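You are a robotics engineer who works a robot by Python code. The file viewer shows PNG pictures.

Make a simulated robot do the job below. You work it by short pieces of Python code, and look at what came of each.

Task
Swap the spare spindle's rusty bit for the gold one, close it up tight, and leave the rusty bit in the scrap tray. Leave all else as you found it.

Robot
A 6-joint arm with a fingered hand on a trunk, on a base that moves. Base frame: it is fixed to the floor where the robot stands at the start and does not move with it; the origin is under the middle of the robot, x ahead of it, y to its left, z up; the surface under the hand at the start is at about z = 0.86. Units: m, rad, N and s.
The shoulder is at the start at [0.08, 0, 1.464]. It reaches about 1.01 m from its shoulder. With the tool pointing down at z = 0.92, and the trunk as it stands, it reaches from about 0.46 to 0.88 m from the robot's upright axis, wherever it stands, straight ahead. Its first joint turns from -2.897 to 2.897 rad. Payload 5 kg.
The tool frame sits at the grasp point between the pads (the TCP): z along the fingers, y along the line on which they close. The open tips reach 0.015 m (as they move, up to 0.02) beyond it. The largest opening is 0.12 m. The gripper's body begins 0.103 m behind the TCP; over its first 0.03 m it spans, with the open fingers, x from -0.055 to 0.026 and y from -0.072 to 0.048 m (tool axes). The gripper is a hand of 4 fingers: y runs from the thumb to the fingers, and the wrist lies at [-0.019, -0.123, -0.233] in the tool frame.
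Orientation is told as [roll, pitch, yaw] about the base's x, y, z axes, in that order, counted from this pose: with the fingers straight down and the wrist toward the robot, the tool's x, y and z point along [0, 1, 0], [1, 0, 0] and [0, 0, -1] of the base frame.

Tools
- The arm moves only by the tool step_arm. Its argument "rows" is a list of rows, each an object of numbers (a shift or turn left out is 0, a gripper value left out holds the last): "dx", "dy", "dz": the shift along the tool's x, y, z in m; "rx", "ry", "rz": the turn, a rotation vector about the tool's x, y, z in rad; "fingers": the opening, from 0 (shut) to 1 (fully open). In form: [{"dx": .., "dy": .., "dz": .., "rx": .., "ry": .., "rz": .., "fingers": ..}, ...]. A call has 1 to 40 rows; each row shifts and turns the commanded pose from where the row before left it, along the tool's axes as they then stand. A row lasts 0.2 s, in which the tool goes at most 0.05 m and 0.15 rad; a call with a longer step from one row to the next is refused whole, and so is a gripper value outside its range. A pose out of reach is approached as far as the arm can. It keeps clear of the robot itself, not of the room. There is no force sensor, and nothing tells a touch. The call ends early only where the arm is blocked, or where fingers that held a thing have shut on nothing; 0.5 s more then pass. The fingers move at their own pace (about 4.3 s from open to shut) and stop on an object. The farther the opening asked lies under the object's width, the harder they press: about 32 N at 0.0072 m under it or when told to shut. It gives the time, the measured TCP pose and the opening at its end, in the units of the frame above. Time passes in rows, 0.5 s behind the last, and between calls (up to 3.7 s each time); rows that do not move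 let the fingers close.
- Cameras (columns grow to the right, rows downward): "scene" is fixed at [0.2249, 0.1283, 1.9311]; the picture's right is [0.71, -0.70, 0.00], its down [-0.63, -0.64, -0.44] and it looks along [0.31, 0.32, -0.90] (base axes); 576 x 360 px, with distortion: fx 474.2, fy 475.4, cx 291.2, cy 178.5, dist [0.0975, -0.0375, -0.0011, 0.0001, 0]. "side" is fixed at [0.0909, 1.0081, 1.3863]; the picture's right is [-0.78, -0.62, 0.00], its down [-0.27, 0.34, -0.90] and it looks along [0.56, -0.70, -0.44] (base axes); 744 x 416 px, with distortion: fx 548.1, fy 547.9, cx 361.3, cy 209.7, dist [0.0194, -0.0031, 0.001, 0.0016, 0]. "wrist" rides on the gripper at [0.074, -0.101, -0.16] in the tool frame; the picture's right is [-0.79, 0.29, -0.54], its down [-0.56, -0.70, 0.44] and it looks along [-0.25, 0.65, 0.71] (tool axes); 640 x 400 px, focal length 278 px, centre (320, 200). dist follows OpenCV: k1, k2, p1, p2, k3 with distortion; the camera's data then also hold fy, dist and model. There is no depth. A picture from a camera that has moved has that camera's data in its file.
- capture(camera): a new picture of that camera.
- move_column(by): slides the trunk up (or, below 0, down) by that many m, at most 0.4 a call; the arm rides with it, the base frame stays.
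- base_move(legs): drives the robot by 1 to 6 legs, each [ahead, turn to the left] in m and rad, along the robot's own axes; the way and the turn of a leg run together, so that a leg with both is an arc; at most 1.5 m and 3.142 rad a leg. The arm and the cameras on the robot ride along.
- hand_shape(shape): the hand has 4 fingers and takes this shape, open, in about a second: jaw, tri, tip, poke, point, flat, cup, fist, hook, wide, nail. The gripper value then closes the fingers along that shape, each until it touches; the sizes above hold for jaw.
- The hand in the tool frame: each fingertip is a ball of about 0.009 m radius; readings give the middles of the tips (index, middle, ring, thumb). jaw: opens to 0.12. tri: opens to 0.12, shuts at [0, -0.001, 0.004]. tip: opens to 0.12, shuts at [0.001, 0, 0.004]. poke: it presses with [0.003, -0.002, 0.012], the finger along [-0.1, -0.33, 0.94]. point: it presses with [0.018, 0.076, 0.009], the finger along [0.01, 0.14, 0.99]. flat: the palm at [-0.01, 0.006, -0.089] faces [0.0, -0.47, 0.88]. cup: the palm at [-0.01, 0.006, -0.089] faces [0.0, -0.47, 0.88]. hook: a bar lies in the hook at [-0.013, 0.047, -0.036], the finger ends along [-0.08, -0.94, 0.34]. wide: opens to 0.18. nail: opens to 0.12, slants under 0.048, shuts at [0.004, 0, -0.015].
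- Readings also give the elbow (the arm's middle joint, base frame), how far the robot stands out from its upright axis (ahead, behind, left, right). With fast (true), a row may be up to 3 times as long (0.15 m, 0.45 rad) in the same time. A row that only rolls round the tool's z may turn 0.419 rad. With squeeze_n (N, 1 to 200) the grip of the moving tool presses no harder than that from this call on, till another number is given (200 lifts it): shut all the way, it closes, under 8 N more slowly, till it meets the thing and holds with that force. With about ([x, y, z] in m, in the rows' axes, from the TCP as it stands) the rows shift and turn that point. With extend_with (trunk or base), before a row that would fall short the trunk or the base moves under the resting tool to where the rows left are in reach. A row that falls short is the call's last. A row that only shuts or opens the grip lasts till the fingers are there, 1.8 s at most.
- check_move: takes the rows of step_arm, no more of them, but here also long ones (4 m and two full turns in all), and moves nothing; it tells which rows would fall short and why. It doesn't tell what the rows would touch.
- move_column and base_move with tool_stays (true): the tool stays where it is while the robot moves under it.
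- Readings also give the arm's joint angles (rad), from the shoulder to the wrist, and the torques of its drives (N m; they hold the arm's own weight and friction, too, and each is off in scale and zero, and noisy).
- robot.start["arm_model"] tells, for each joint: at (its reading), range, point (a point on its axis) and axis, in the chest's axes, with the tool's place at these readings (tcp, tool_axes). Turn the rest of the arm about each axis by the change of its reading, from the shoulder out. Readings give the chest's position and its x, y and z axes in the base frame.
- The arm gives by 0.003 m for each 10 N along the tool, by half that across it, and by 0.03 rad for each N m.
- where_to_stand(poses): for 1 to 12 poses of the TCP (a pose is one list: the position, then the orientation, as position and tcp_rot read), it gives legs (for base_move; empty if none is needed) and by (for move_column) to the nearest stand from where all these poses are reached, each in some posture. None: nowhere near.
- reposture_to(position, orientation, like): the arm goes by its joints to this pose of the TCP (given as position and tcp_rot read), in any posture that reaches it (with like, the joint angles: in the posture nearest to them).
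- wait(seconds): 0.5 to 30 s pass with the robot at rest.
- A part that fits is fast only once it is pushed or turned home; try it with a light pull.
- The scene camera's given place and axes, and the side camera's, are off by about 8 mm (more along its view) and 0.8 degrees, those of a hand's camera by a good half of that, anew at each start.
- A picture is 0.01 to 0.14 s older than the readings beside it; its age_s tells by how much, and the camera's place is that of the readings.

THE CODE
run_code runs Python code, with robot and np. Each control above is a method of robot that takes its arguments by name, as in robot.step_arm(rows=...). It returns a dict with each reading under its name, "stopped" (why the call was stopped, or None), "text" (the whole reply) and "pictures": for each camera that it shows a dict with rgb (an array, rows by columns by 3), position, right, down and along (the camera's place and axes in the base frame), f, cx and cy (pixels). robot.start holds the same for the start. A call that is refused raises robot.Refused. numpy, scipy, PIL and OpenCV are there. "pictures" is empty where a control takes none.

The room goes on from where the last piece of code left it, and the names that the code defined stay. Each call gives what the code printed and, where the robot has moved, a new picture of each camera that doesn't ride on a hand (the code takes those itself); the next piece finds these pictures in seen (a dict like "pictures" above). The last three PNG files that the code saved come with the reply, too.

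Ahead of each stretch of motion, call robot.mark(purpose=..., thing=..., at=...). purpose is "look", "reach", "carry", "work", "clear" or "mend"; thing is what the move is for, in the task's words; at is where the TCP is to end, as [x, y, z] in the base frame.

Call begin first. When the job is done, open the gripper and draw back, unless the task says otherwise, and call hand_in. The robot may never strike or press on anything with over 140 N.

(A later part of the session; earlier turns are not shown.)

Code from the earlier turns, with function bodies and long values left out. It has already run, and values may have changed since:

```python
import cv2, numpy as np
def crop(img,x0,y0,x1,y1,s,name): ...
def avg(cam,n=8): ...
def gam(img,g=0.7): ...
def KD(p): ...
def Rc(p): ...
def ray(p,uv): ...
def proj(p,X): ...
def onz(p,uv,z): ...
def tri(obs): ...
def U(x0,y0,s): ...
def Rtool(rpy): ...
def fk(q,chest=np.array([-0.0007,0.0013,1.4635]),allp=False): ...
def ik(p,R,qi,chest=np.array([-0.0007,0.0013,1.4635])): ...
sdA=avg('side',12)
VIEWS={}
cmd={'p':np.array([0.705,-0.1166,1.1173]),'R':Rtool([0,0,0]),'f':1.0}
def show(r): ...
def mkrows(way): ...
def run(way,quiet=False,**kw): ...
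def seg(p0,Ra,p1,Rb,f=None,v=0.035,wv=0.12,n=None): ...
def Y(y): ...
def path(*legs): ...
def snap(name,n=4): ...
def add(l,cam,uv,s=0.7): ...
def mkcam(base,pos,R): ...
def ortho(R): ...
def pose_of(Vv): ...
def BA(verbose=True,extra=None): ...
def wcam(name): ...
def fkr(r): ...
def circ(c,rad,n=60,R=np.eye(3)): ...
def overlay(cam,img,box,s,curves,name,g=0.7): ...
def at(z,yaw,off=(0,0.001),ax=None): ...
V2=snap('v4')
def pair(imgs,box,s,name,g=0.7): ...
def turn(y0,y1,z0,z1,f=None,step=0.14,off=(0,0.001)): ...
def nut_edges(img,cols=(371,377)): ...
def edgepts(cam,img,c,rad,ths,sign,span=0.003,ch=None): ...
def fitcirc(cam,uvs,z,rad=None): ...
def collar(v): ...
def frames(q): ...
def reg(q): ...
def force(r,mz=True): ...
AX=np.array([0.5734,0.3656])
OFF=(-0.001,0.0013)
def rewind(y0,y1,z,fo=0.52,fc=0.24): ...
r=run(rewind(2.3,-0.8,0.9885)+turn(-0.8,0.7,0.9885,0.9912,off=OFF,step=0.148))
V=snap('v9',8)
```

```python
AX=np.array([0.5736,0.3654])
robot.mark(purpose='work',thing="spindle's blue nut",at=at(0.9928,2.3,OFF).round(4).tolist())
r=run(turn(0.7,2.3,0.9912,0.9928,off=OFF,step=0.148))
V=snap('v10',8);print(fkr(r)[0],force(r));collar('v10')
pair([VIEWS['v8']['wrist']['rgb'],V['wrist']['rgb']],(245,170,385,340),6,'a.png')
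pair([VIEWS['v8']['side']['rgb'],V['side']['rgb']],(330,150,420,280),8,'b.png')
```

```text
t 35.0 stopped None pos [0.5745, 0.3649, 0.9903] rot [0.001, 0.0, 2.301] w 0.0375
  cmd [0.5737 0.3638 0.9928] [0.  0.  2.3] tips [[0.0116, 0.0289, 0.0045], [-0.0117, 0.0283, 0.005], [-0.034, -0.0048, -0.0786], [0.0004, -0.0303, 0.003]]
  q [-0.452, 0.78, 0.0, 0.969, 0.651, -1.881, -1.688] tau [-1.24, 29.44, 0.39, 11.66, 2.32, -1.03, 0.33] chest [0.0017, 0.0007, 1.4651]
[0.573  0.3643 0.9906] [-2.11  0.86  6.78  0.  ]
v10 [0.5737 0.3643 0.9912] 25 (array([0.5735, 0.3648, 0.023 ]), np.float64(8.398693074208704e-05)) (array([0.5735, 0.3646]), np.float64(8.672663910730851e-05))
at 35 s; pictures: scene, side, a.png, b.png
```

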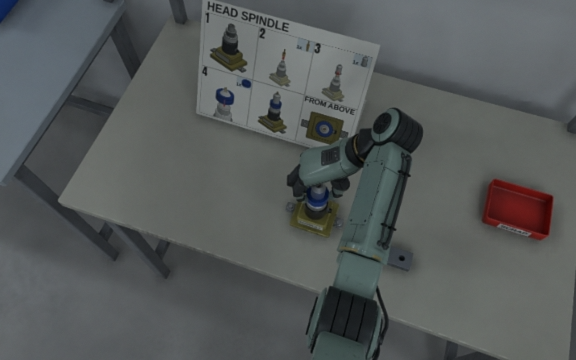

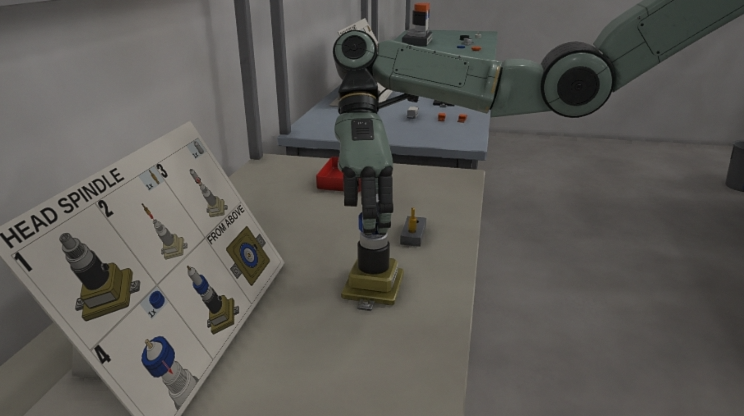

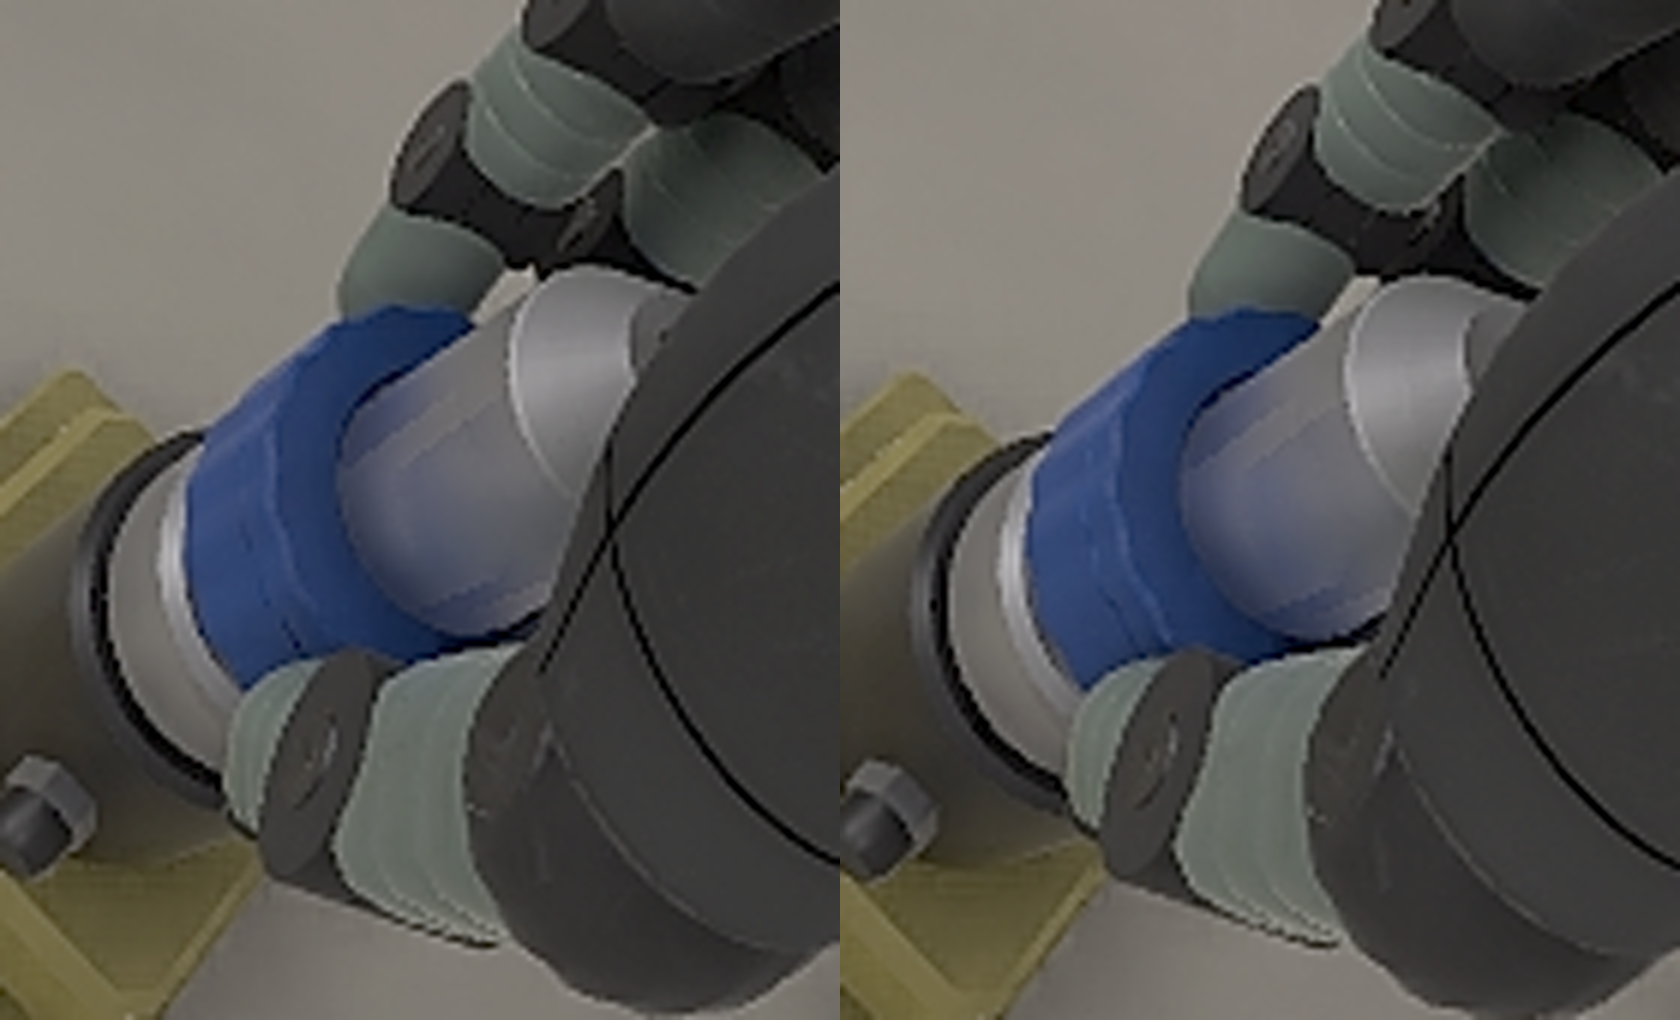

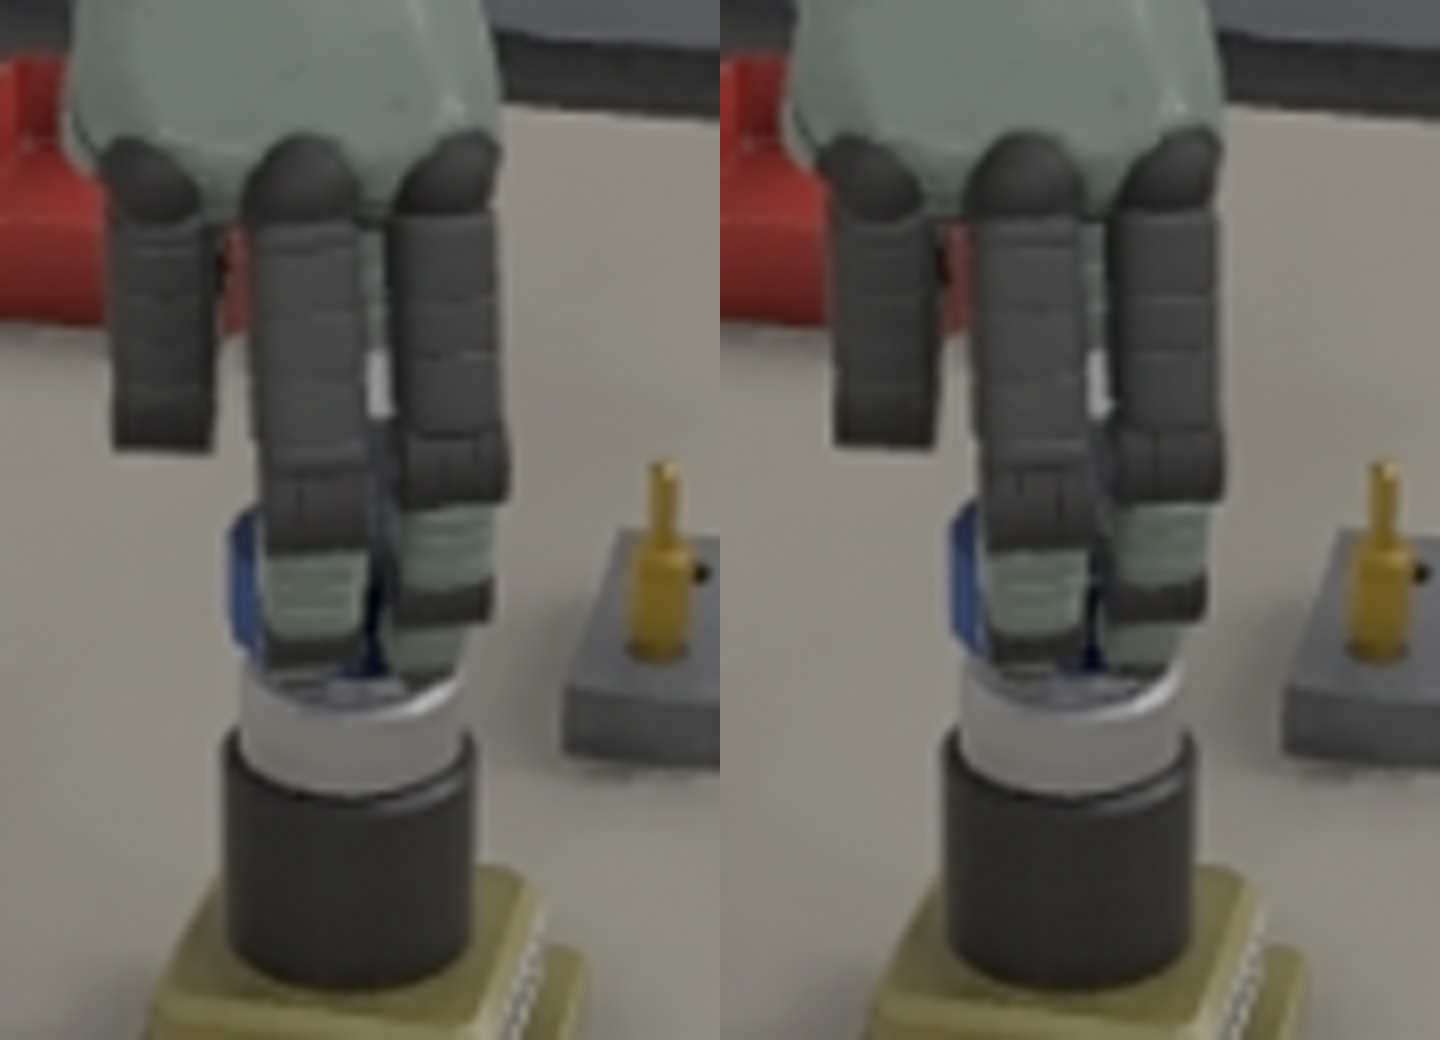

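```python
robot.mark(purpose='work',thing="spindle's blue nut",at=at(0.993,0.7,OFF).round(4).tolist())
r=run(rewind(2.3,-0.8,0.9895)+turn(-0.8,0.7,0.9895,0.993,off=OFF,step=0.148))
V=snap('v11',8);print(fkr(r)[0],force(r));collar('v11')
pair([VIEWS['v9']['wrist']['rgb'],V['wrist']['rgb']],(245,170,385,340),6,'a.png')
pair([VIEWS['v9']['side']['rgb'],V['side']['rgb']],(330,150,420,280),8,'b.png')
```

```text
t 42.8 stopped None pos [0.5733, 0.3674, 0.9907] rot [0.0, 0.002, 0.696] w 0.0366
  cmd [0.572  0.3653 0.993 ] [0.  0.  0.7] tips [[0.0127, 0.0282, 0.0048], [-0.0114, 0.0308, 0.0054], [-0.0333, -0.0035, -0.0786], [-0.0004, -0.03, 0.0024]]
  q [-0.585, 0.347, 0.0, 1.723, 0.068, -1.429, -0.098] tau [0.11, 23.61, 0.53, 14.38, 0.55, 1.78, 0.3] chest [0.0015, 0.0003, 1.4651]
[0.5714 0.3653 0.9898] [-0.97 -0.4   7.03 -0.06]
v11 [0.5722 0.366  0.9912] 25 (array([0.5735, 0.3658, 0.0234]), np.float64(0.00012269492046900618)) (array([0.5728, 0.3659]), np.float64(0.00014445789558296265))
at 43 s; pictures: scene, side, a.png, b.png
```

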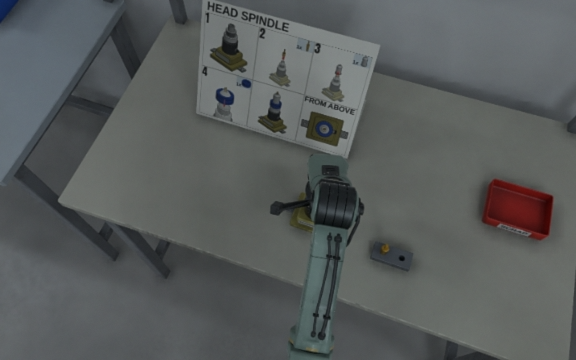

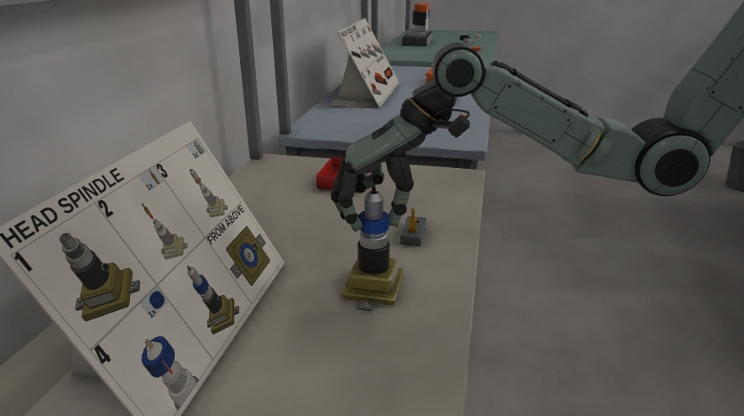

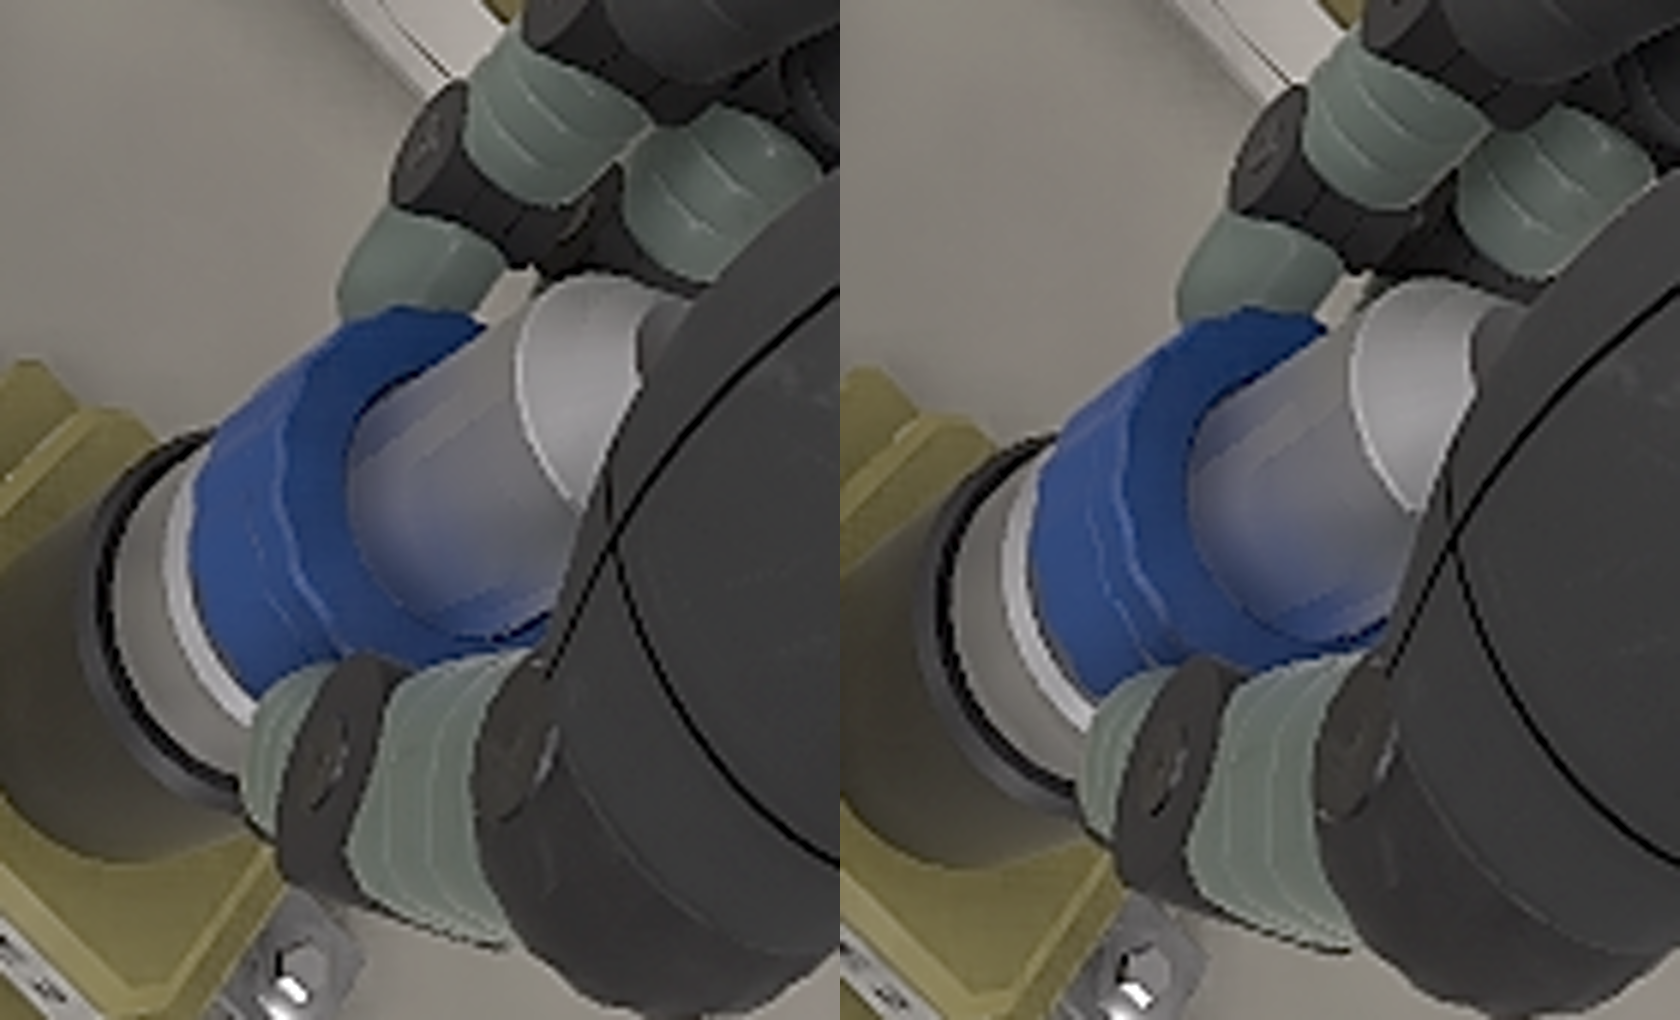

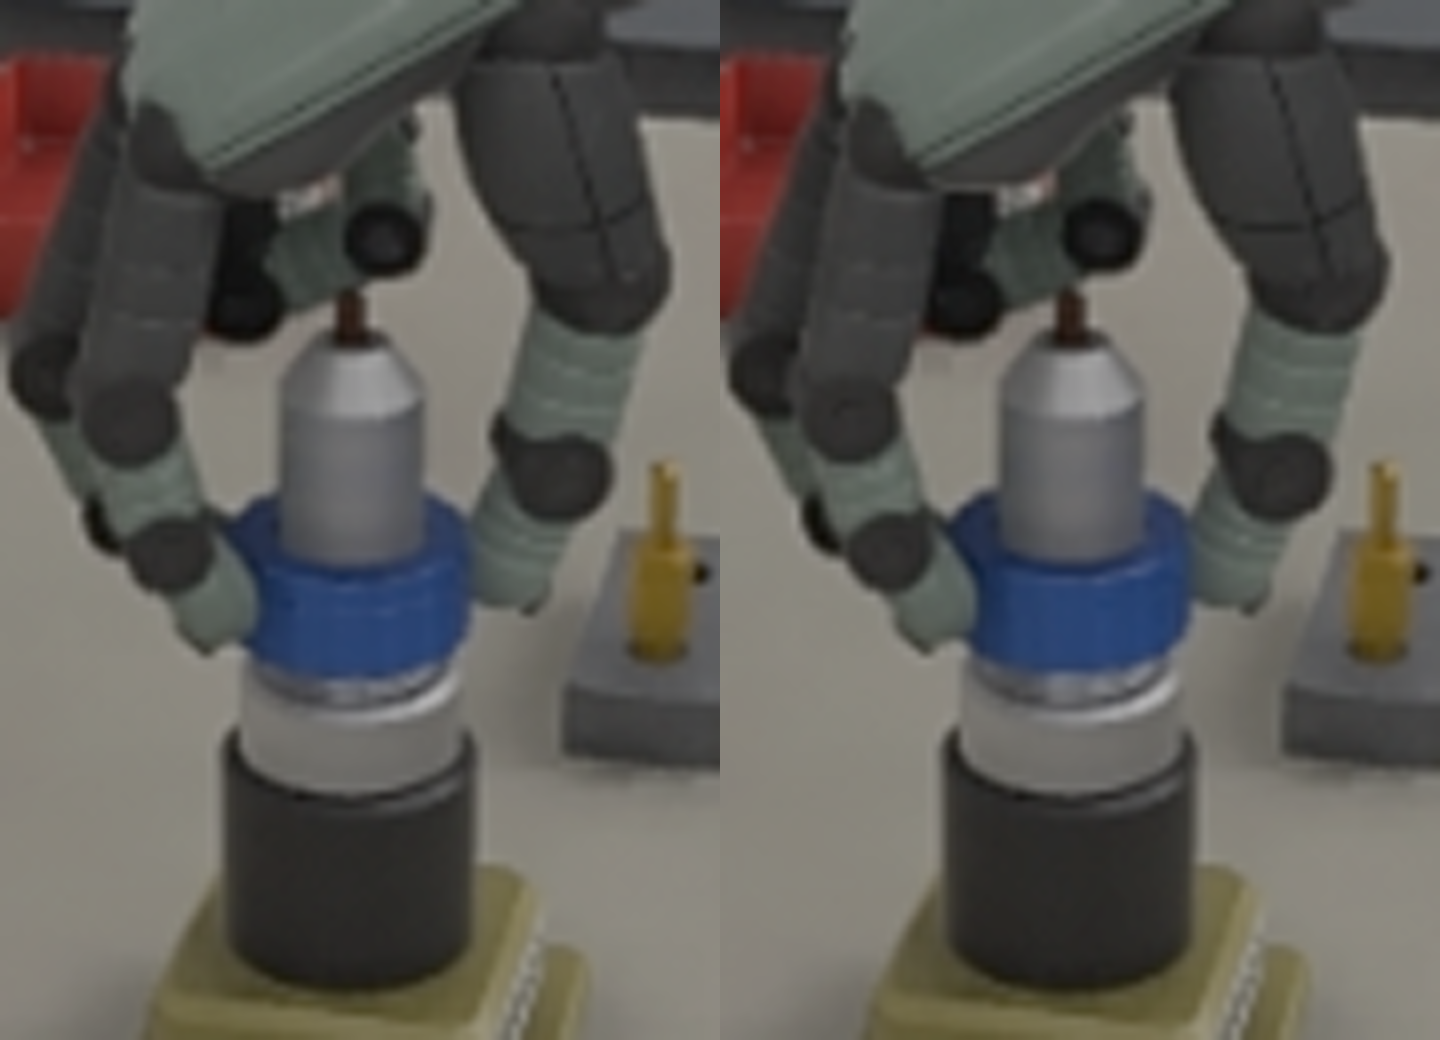

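```python
robot.mark(purpose='work',thing="spindle's blue nut",at=at(0.9938,2.3,OFF).round(4).tolist())
r=run(turn(0.7,2.3,0.993,0.9938,off=OFF,step=0.148))
V=snap('v12',8);print(fkr(r)[0],force(r));collar('v12')
pair([VIEWS['v10']['wrist']['rgb'],V['wrist']['rgb']],(245,170,385,340),5,'a.png')
pair([VIEWS['v10']['side']['rgb'],V['side']['rgb']],(330,150,420,280),6,'b.png')
```

```text
t 45.3 stopped None pos [0.5742, 0.365, 0.9916] rot [-0.002, 0.001, 2.299] w 0.0363
  cmd [0.5737 0.3638 0.9938] [0.  0.  2.3] tips [[0.011, 0.0284, 0.0051], [-0.0112, 0.029, 0.0054], [-0.0333, -0.0035, -0.0786], [0.0018, -0.0302, 0.0036]]
  q [-0.45, 0.777, 0.0, 0.976, 0.654, -1.881, -1.684] tau [-0.67, 32.93, 0.31, 13.45, 2.37, -0.19, 0.17] chest [0.0013, 0.0007, 1.4651]
[0.5732 0.3639 0.9912] [1.56 2.07 9.6  0.03]
v12 [0.5737 0.3642 0.9922] 25 (array([0.5735, 0.3647, 0.023 ]), np.float64(0.00012486087585893512)) (array([0.5735, 0.3645]), np.float64(0.00012730746405293316))
at 45 s; pictures: scene, side, a.png, b.png
```

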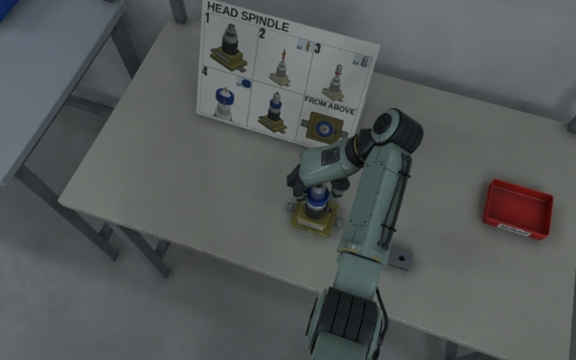

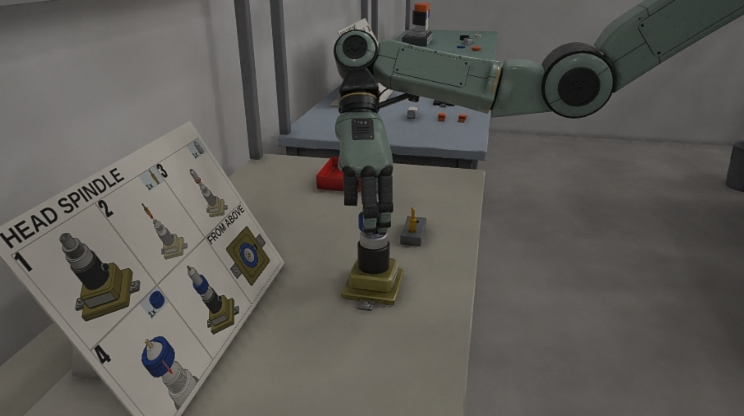

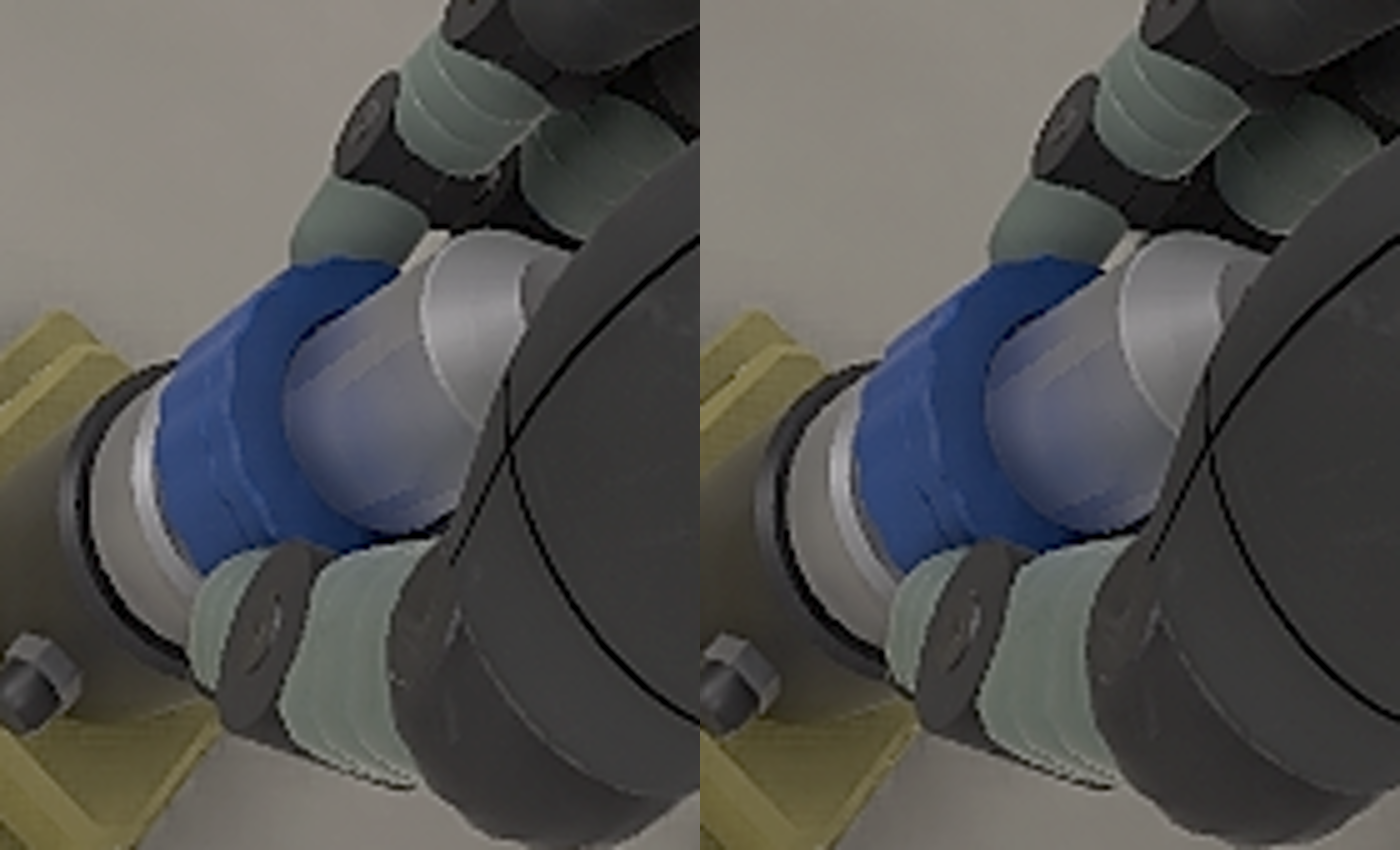

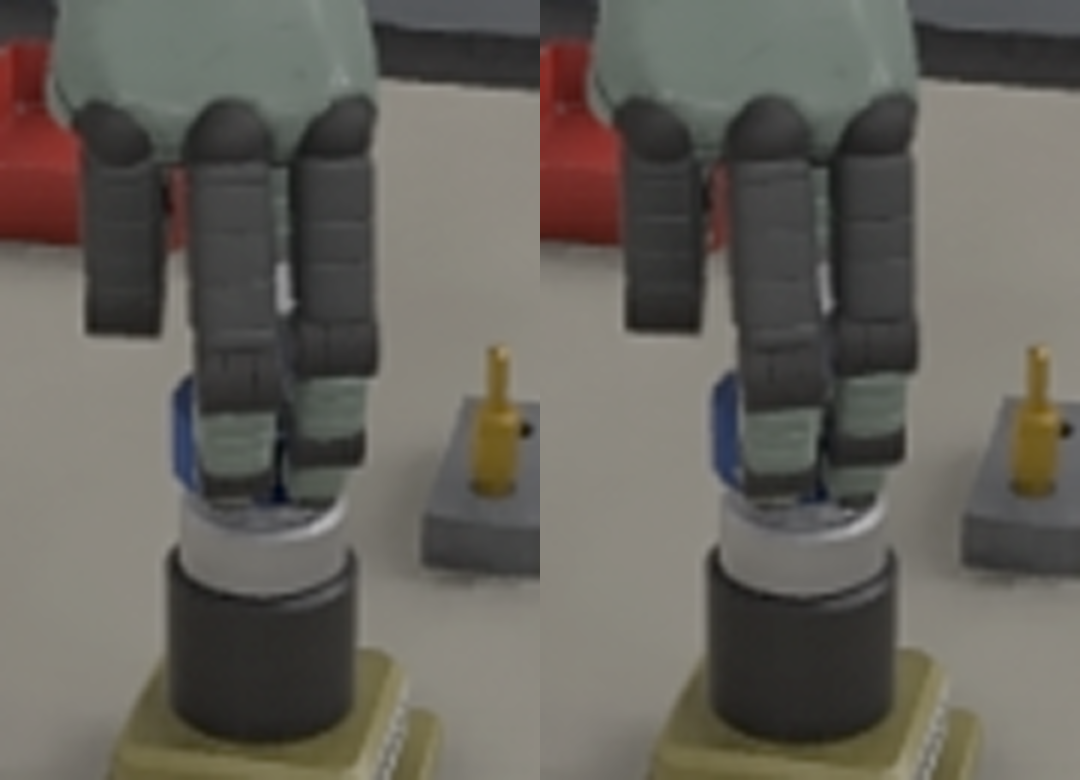

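```python
robot.mark(purpose='work',thing="spindle's blue nut",at=at(0.994,0.7,OFF).round(4).tolist())
r=run(rewind(2.3,-0.8,0.9905)+turn(-0.8,0.7,0.9905,0.994,off=OFF,step=0.148))
V=snap('v13',8);print(fkr(r)[0],force(r));collar('v13')
pair([VIEWS['v11']['wrist']['rgb'],V['wrist']['rgb']],(245,170,385,340),5,'a.png')
pair([VIEWS['v11']['side']['rgb'],V['side']['rgb']],(330,150,420,280),7,'b.png')
```

```text
t 53.0 stopped None pos [0.5729, 0.3673, 0.9904] rot [-0.007, 0.001, 0.691] w 0.0366
  cmd [0.572  0.3653 0.994 ] [0.  0.  0.7] tips [[0.0122, 0.0279, 0.0043], [-0.0106, 0.0301, 0.0052], [-0.0322, -0.0048, -0.0785], [0.0001, -0.031, 0.0029]]
  q [-0.59, 0.351, 0.0, 1.724, 0.058, -1.433, -0.093] tau [0.72, 24.12, 0.36, 14.0, 0.24, 2.22, 0.26] chest [0.0012, 0.0003, 1.4651]
[0.5719 0.3665 0.992 ] [ 1.66  0.34  5.66 -0.04]
v13 [0.5723 0.3664 0.9921] 25 (array([0.573 , 0.3655, 0.0231]), np.float64(0.00011889110671598145)) (array([0.5726, 0.3655]), np.float64(0.00012652557201481016))
at 53 s; pictures: scene, side, a.png, b.png
```

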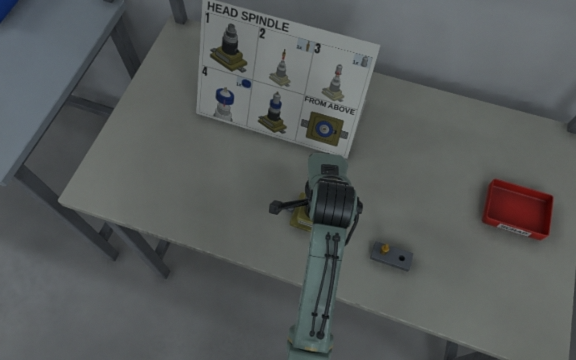

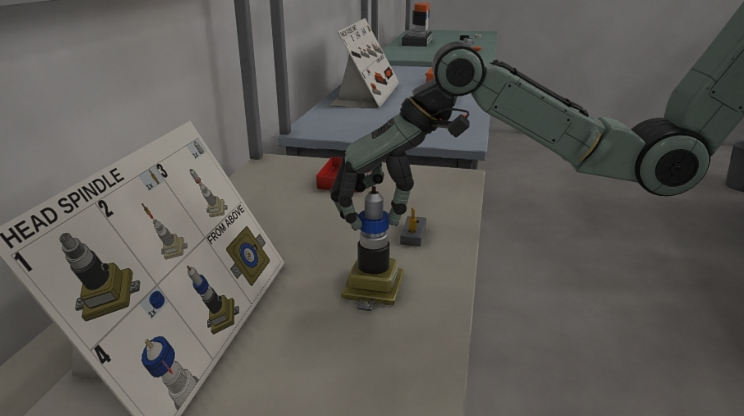

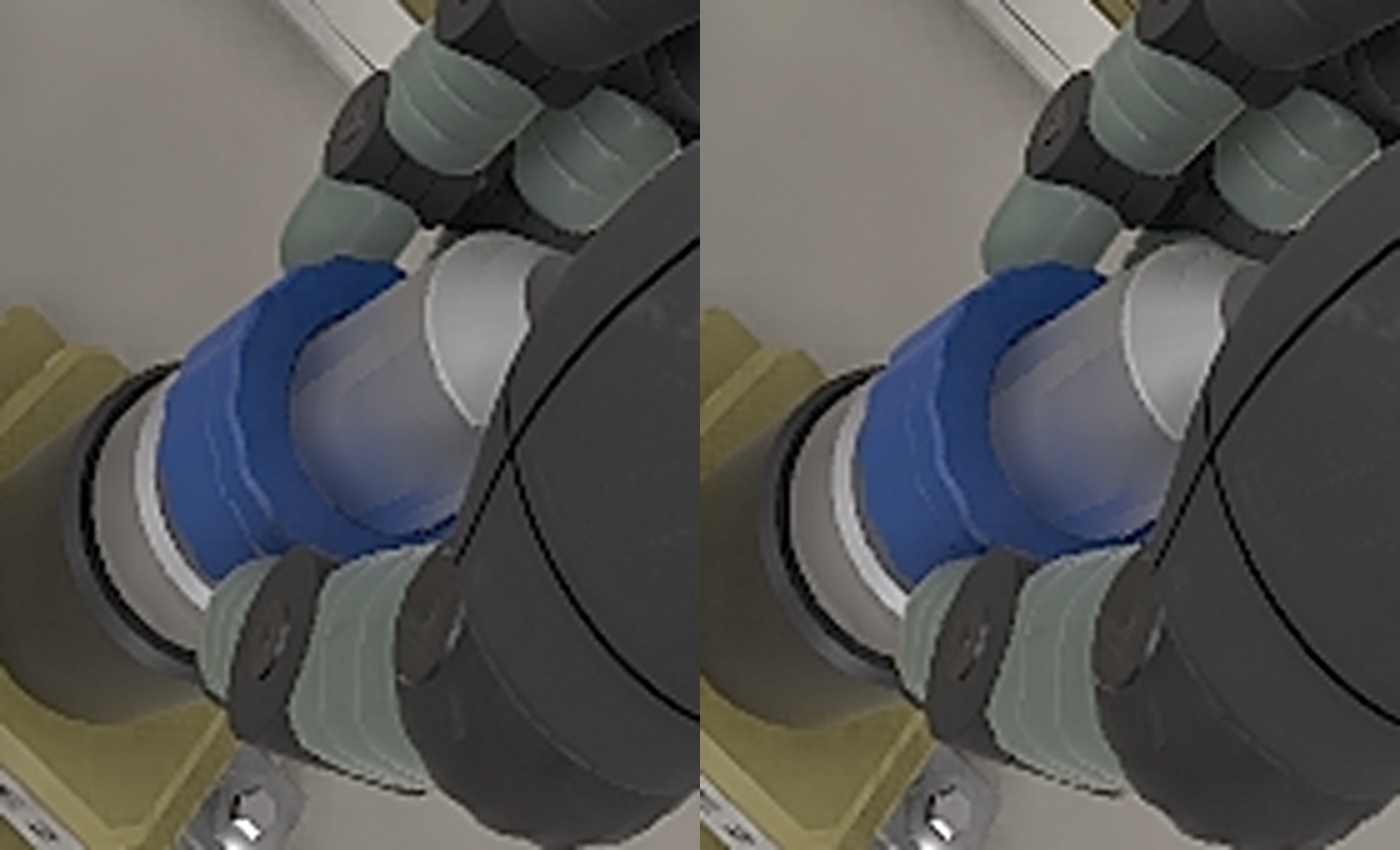

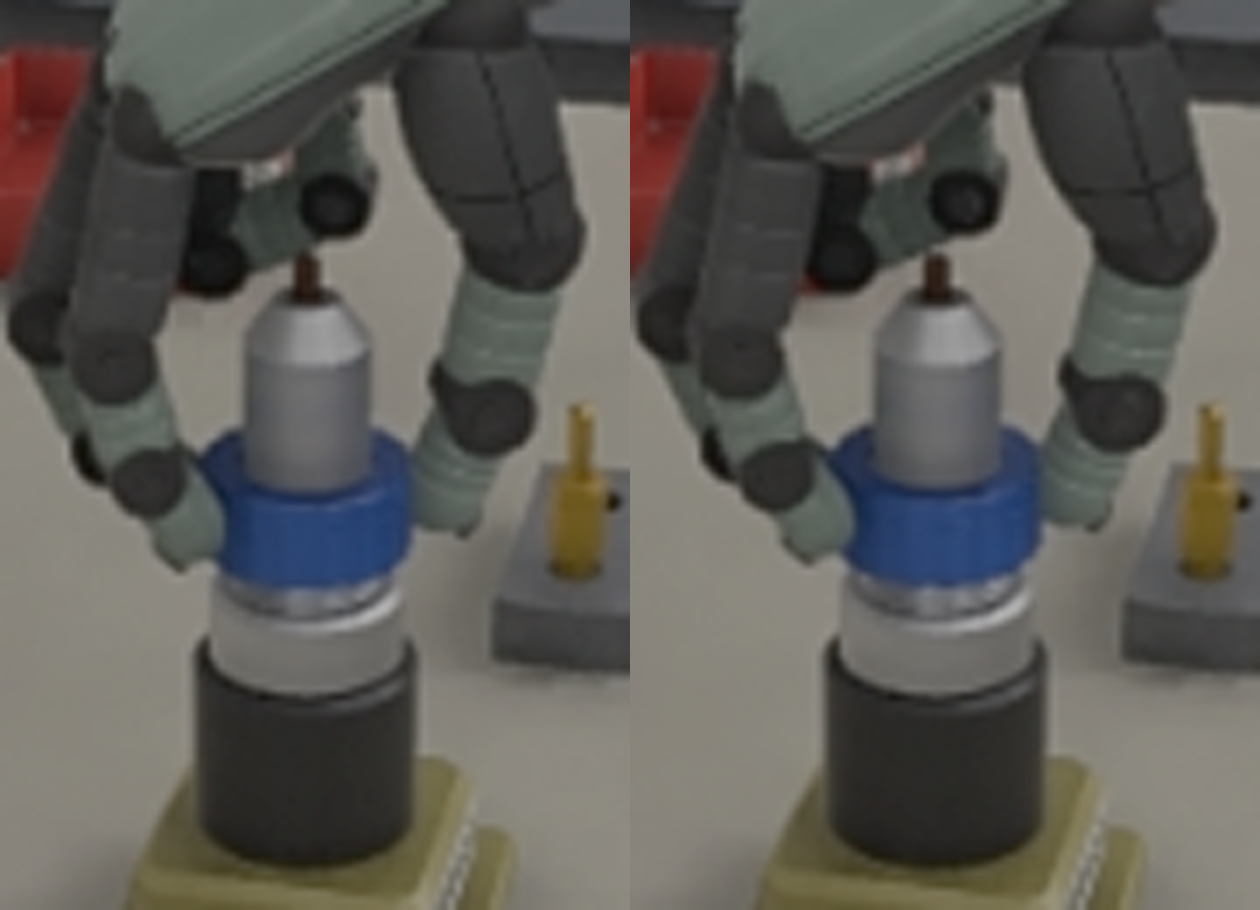

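```python
def nuth(img,cols=(370,379),rows=(190,245)):
    im=img[rows[0]:rows[1],cols[0]:cols[1]].astype(float).mean(1);b=im[:,2]-im[:,0]
    m=np.median(b[b>0.8*b.max()]);ii=np.where(b>m/2)[0];i=ii[-1];j=ii[0]
    lo=i+(b[i]-m/2)/(b[i]-b[i+1]);hi=j-(b[j]-m/2)/(b[j]-b[j-1])
    return np.array([rows[0]+hi,rows[0]+lo])
N0=nuth(sdA['rgb'])
for v in ['v1','v2','v5','v9','v11','v13']: print(v,(N0-nuth(VIEWS[v]['side']['rgb']))*1.77)
robot.mark(purpose='work',thing="spindle's blue nut",at=at(0.9948,2.3,OFF).round(4).tolist())
r=run(turn(0.7,2.3,0.994,0.9948,off=OFF,step=0.148))
V=snap('v14',8);print(fkr(r)[0],force(r));collar('v14')
pair([VIEWS['v12']['wrist']['rgb'],V['wrist']['rgb']],(245,170,385,340),5,'a.png')
pair([VIEWS['v12']['side']['rgb'],V['side']['rgb']],(330,150,420,280),6,'b.png')
```

```text
v1 [-0.1253  0.0028]
v2 [0.3612 0.0059]
v5 [0.025  0.4337]
v9 [1.3602 2.3193]
v11 [1.9116 3.3885]
v13 [2.682 4.31 ]
t 55.6 stopped None pos [0.5728, 0.3643, 0.9928] rot [0.002, 0.0, 2.296] w 0.0366
  cmd [0.5737 0.3638 0.9948] [0.  0.  2.3] tips [[0.0122, 0.0279, 0.0043], [-0.0106, 0.0301, 0.0052], [-0.0322, -0.0048, -0.0785], [0.0014, -0.0307, 0.0027]]
  q [-0.45, 0.78, 0.0, 0.97, 0.656, -1.883, -1.679] tau [-0.3, 31.99, 0.78, 13.12, 2.17, 0.35, 0.04] chest [0.0019, 0.0007, 1.4634]
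[0.5725 0.3639 0.9916] [3.23 2.9  6.93 0.05]
v14 [0.573  0.364  0.9931] 25 (array([0.5733, 0.3645, 0.0233]), np.float64(0.00010676934474007666)) (array([0.5732, 0.3639]), np.float64(0.0001282683670567311))
at 56 s; pictures: scene, side, a.png, b.png
```

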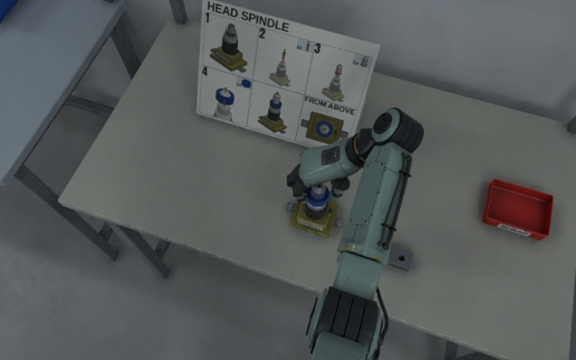

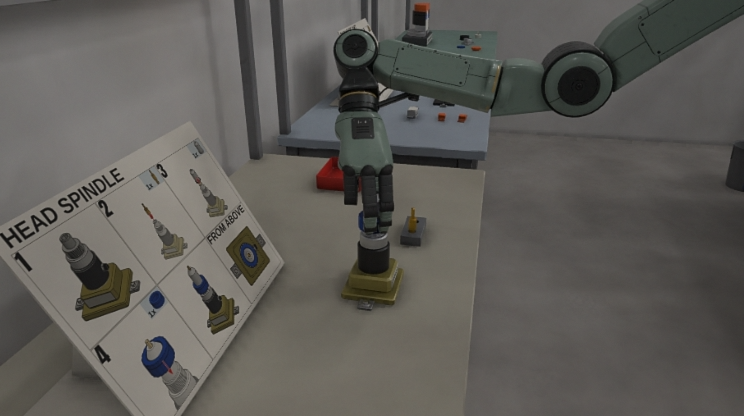

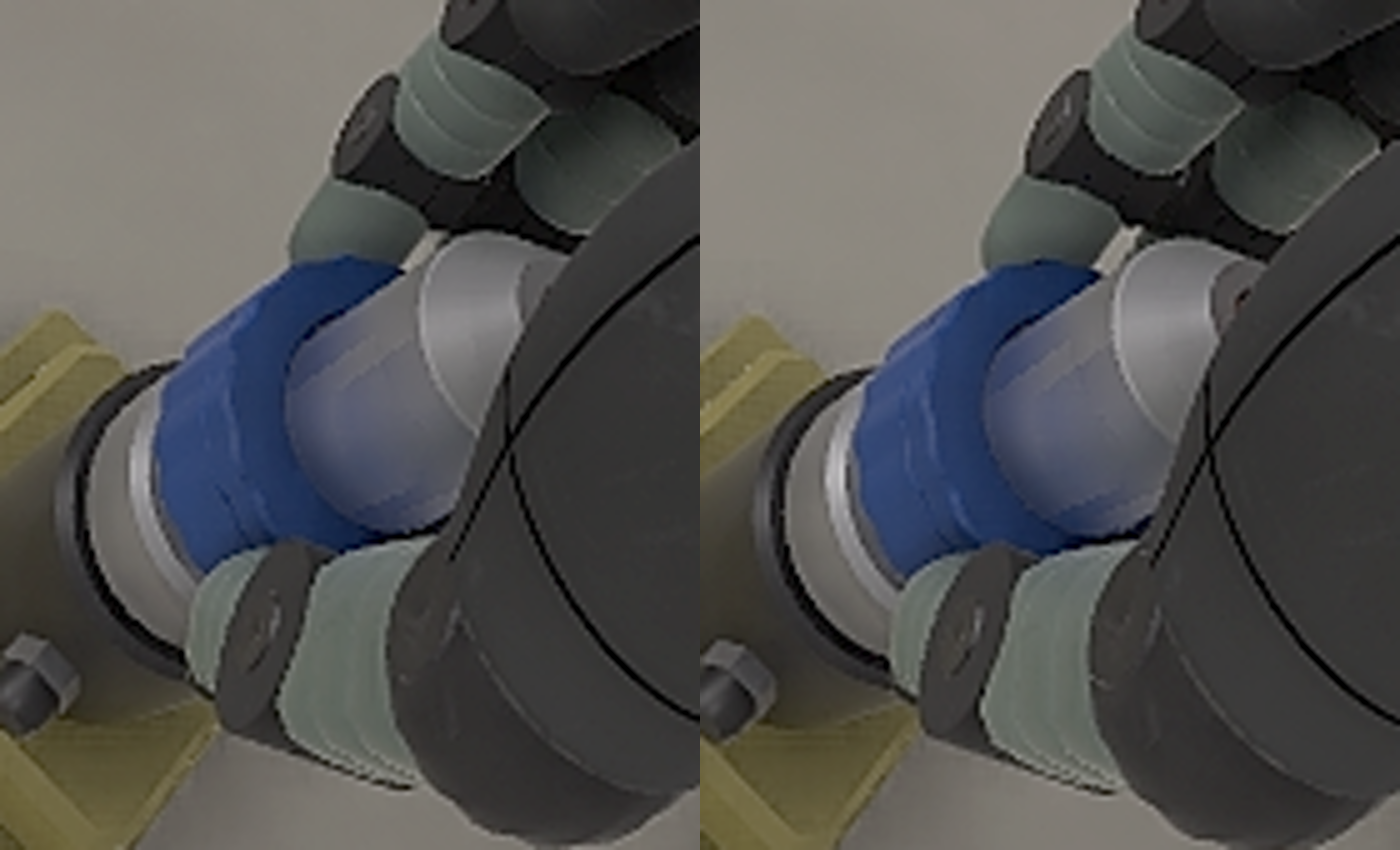

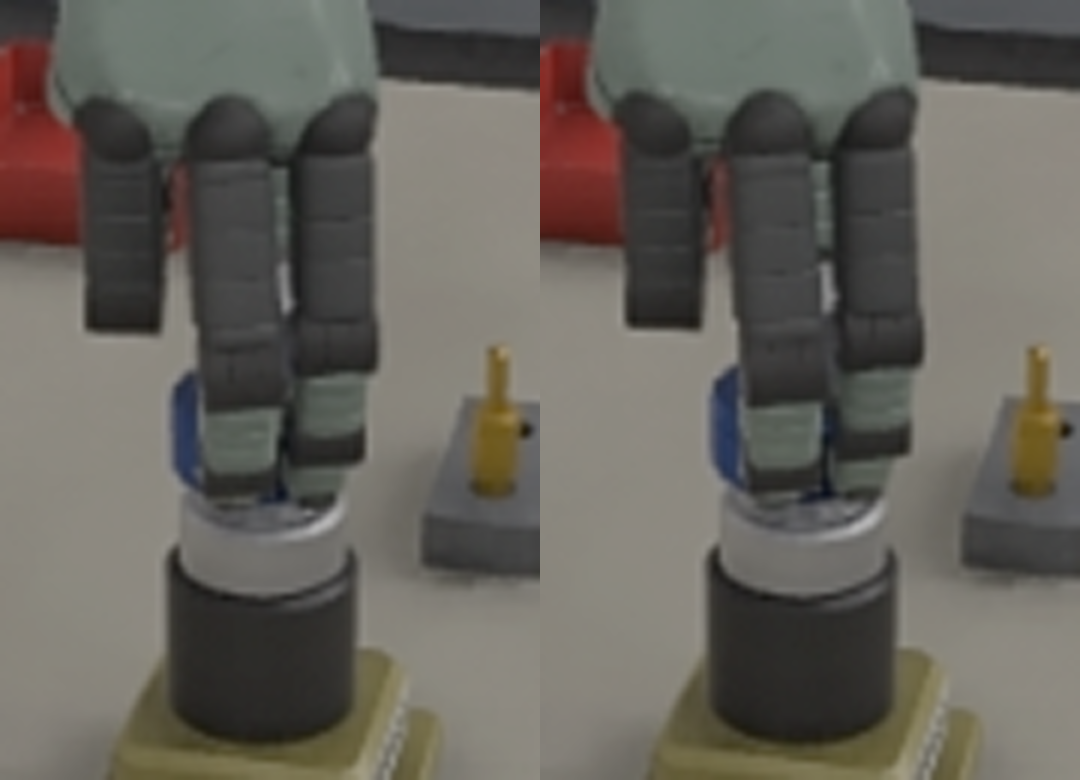

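```python
robot.mark(purpose='work',thing="spindle's blue nut",at=at(0.995,0.7,OFF).round(4).tolist())
r=run(rewind(2.3,-0.8,0.9915)+turn(-0.8,0.7,0.9915,0.995,off=OFF,step=0.148))
V=snap('v15',8);print(fkr(r)[0],force(r),(N0-nuth(V['side']['rgb']))*1.77);collar('v15')
pair([VIEWS['v13']['wrist']['rgb'],V['wrist']['rgb']],(245,170,385,340),5,'a.png')
pair([VIEWS['v13']['side']['rgb'],V['side']['rgb']],(330,150,420,280),7,'b.png')
```

```text
t 63.2 stopped None pos [0.5718, 0.3665, 0.9938] rot [-0.005, -0.001, 0.692] w 0.0362
  cmd [0.572  0.3653 0.995 ] [0.  0.  0.7] tips [[0.0122, 0.0279, 0.0043], [-0.0106, 0.0292, 0.0047], [-0.0322, -0.0048, -0.0785], [0.0015, -0.0296, 0.0029]]
  q [-0.59, 0.351, 0.0, 1.726, 0.059, -1.435, -0.093] tau [1.7, 22.27, 0.6, 12.66, -0.38, 1.73, 0.05] chest [0.0016, 0.0007, 1.4634]
[0.5715 0.3665 0.9926] [ 2.36 -1.61  2.84  0.07] [4.1741 5.2003]
v15 [0.5718 0.3661 0.9938] 25 (array([0.5735, 0.3651, 0.0231]), np.float64(0.00011536983545356996)) (array([0.5732, 0.3651]), np.float64(0.00012370021013078752))
at 63 s; pictures: scene, side, a.png, b.png
```

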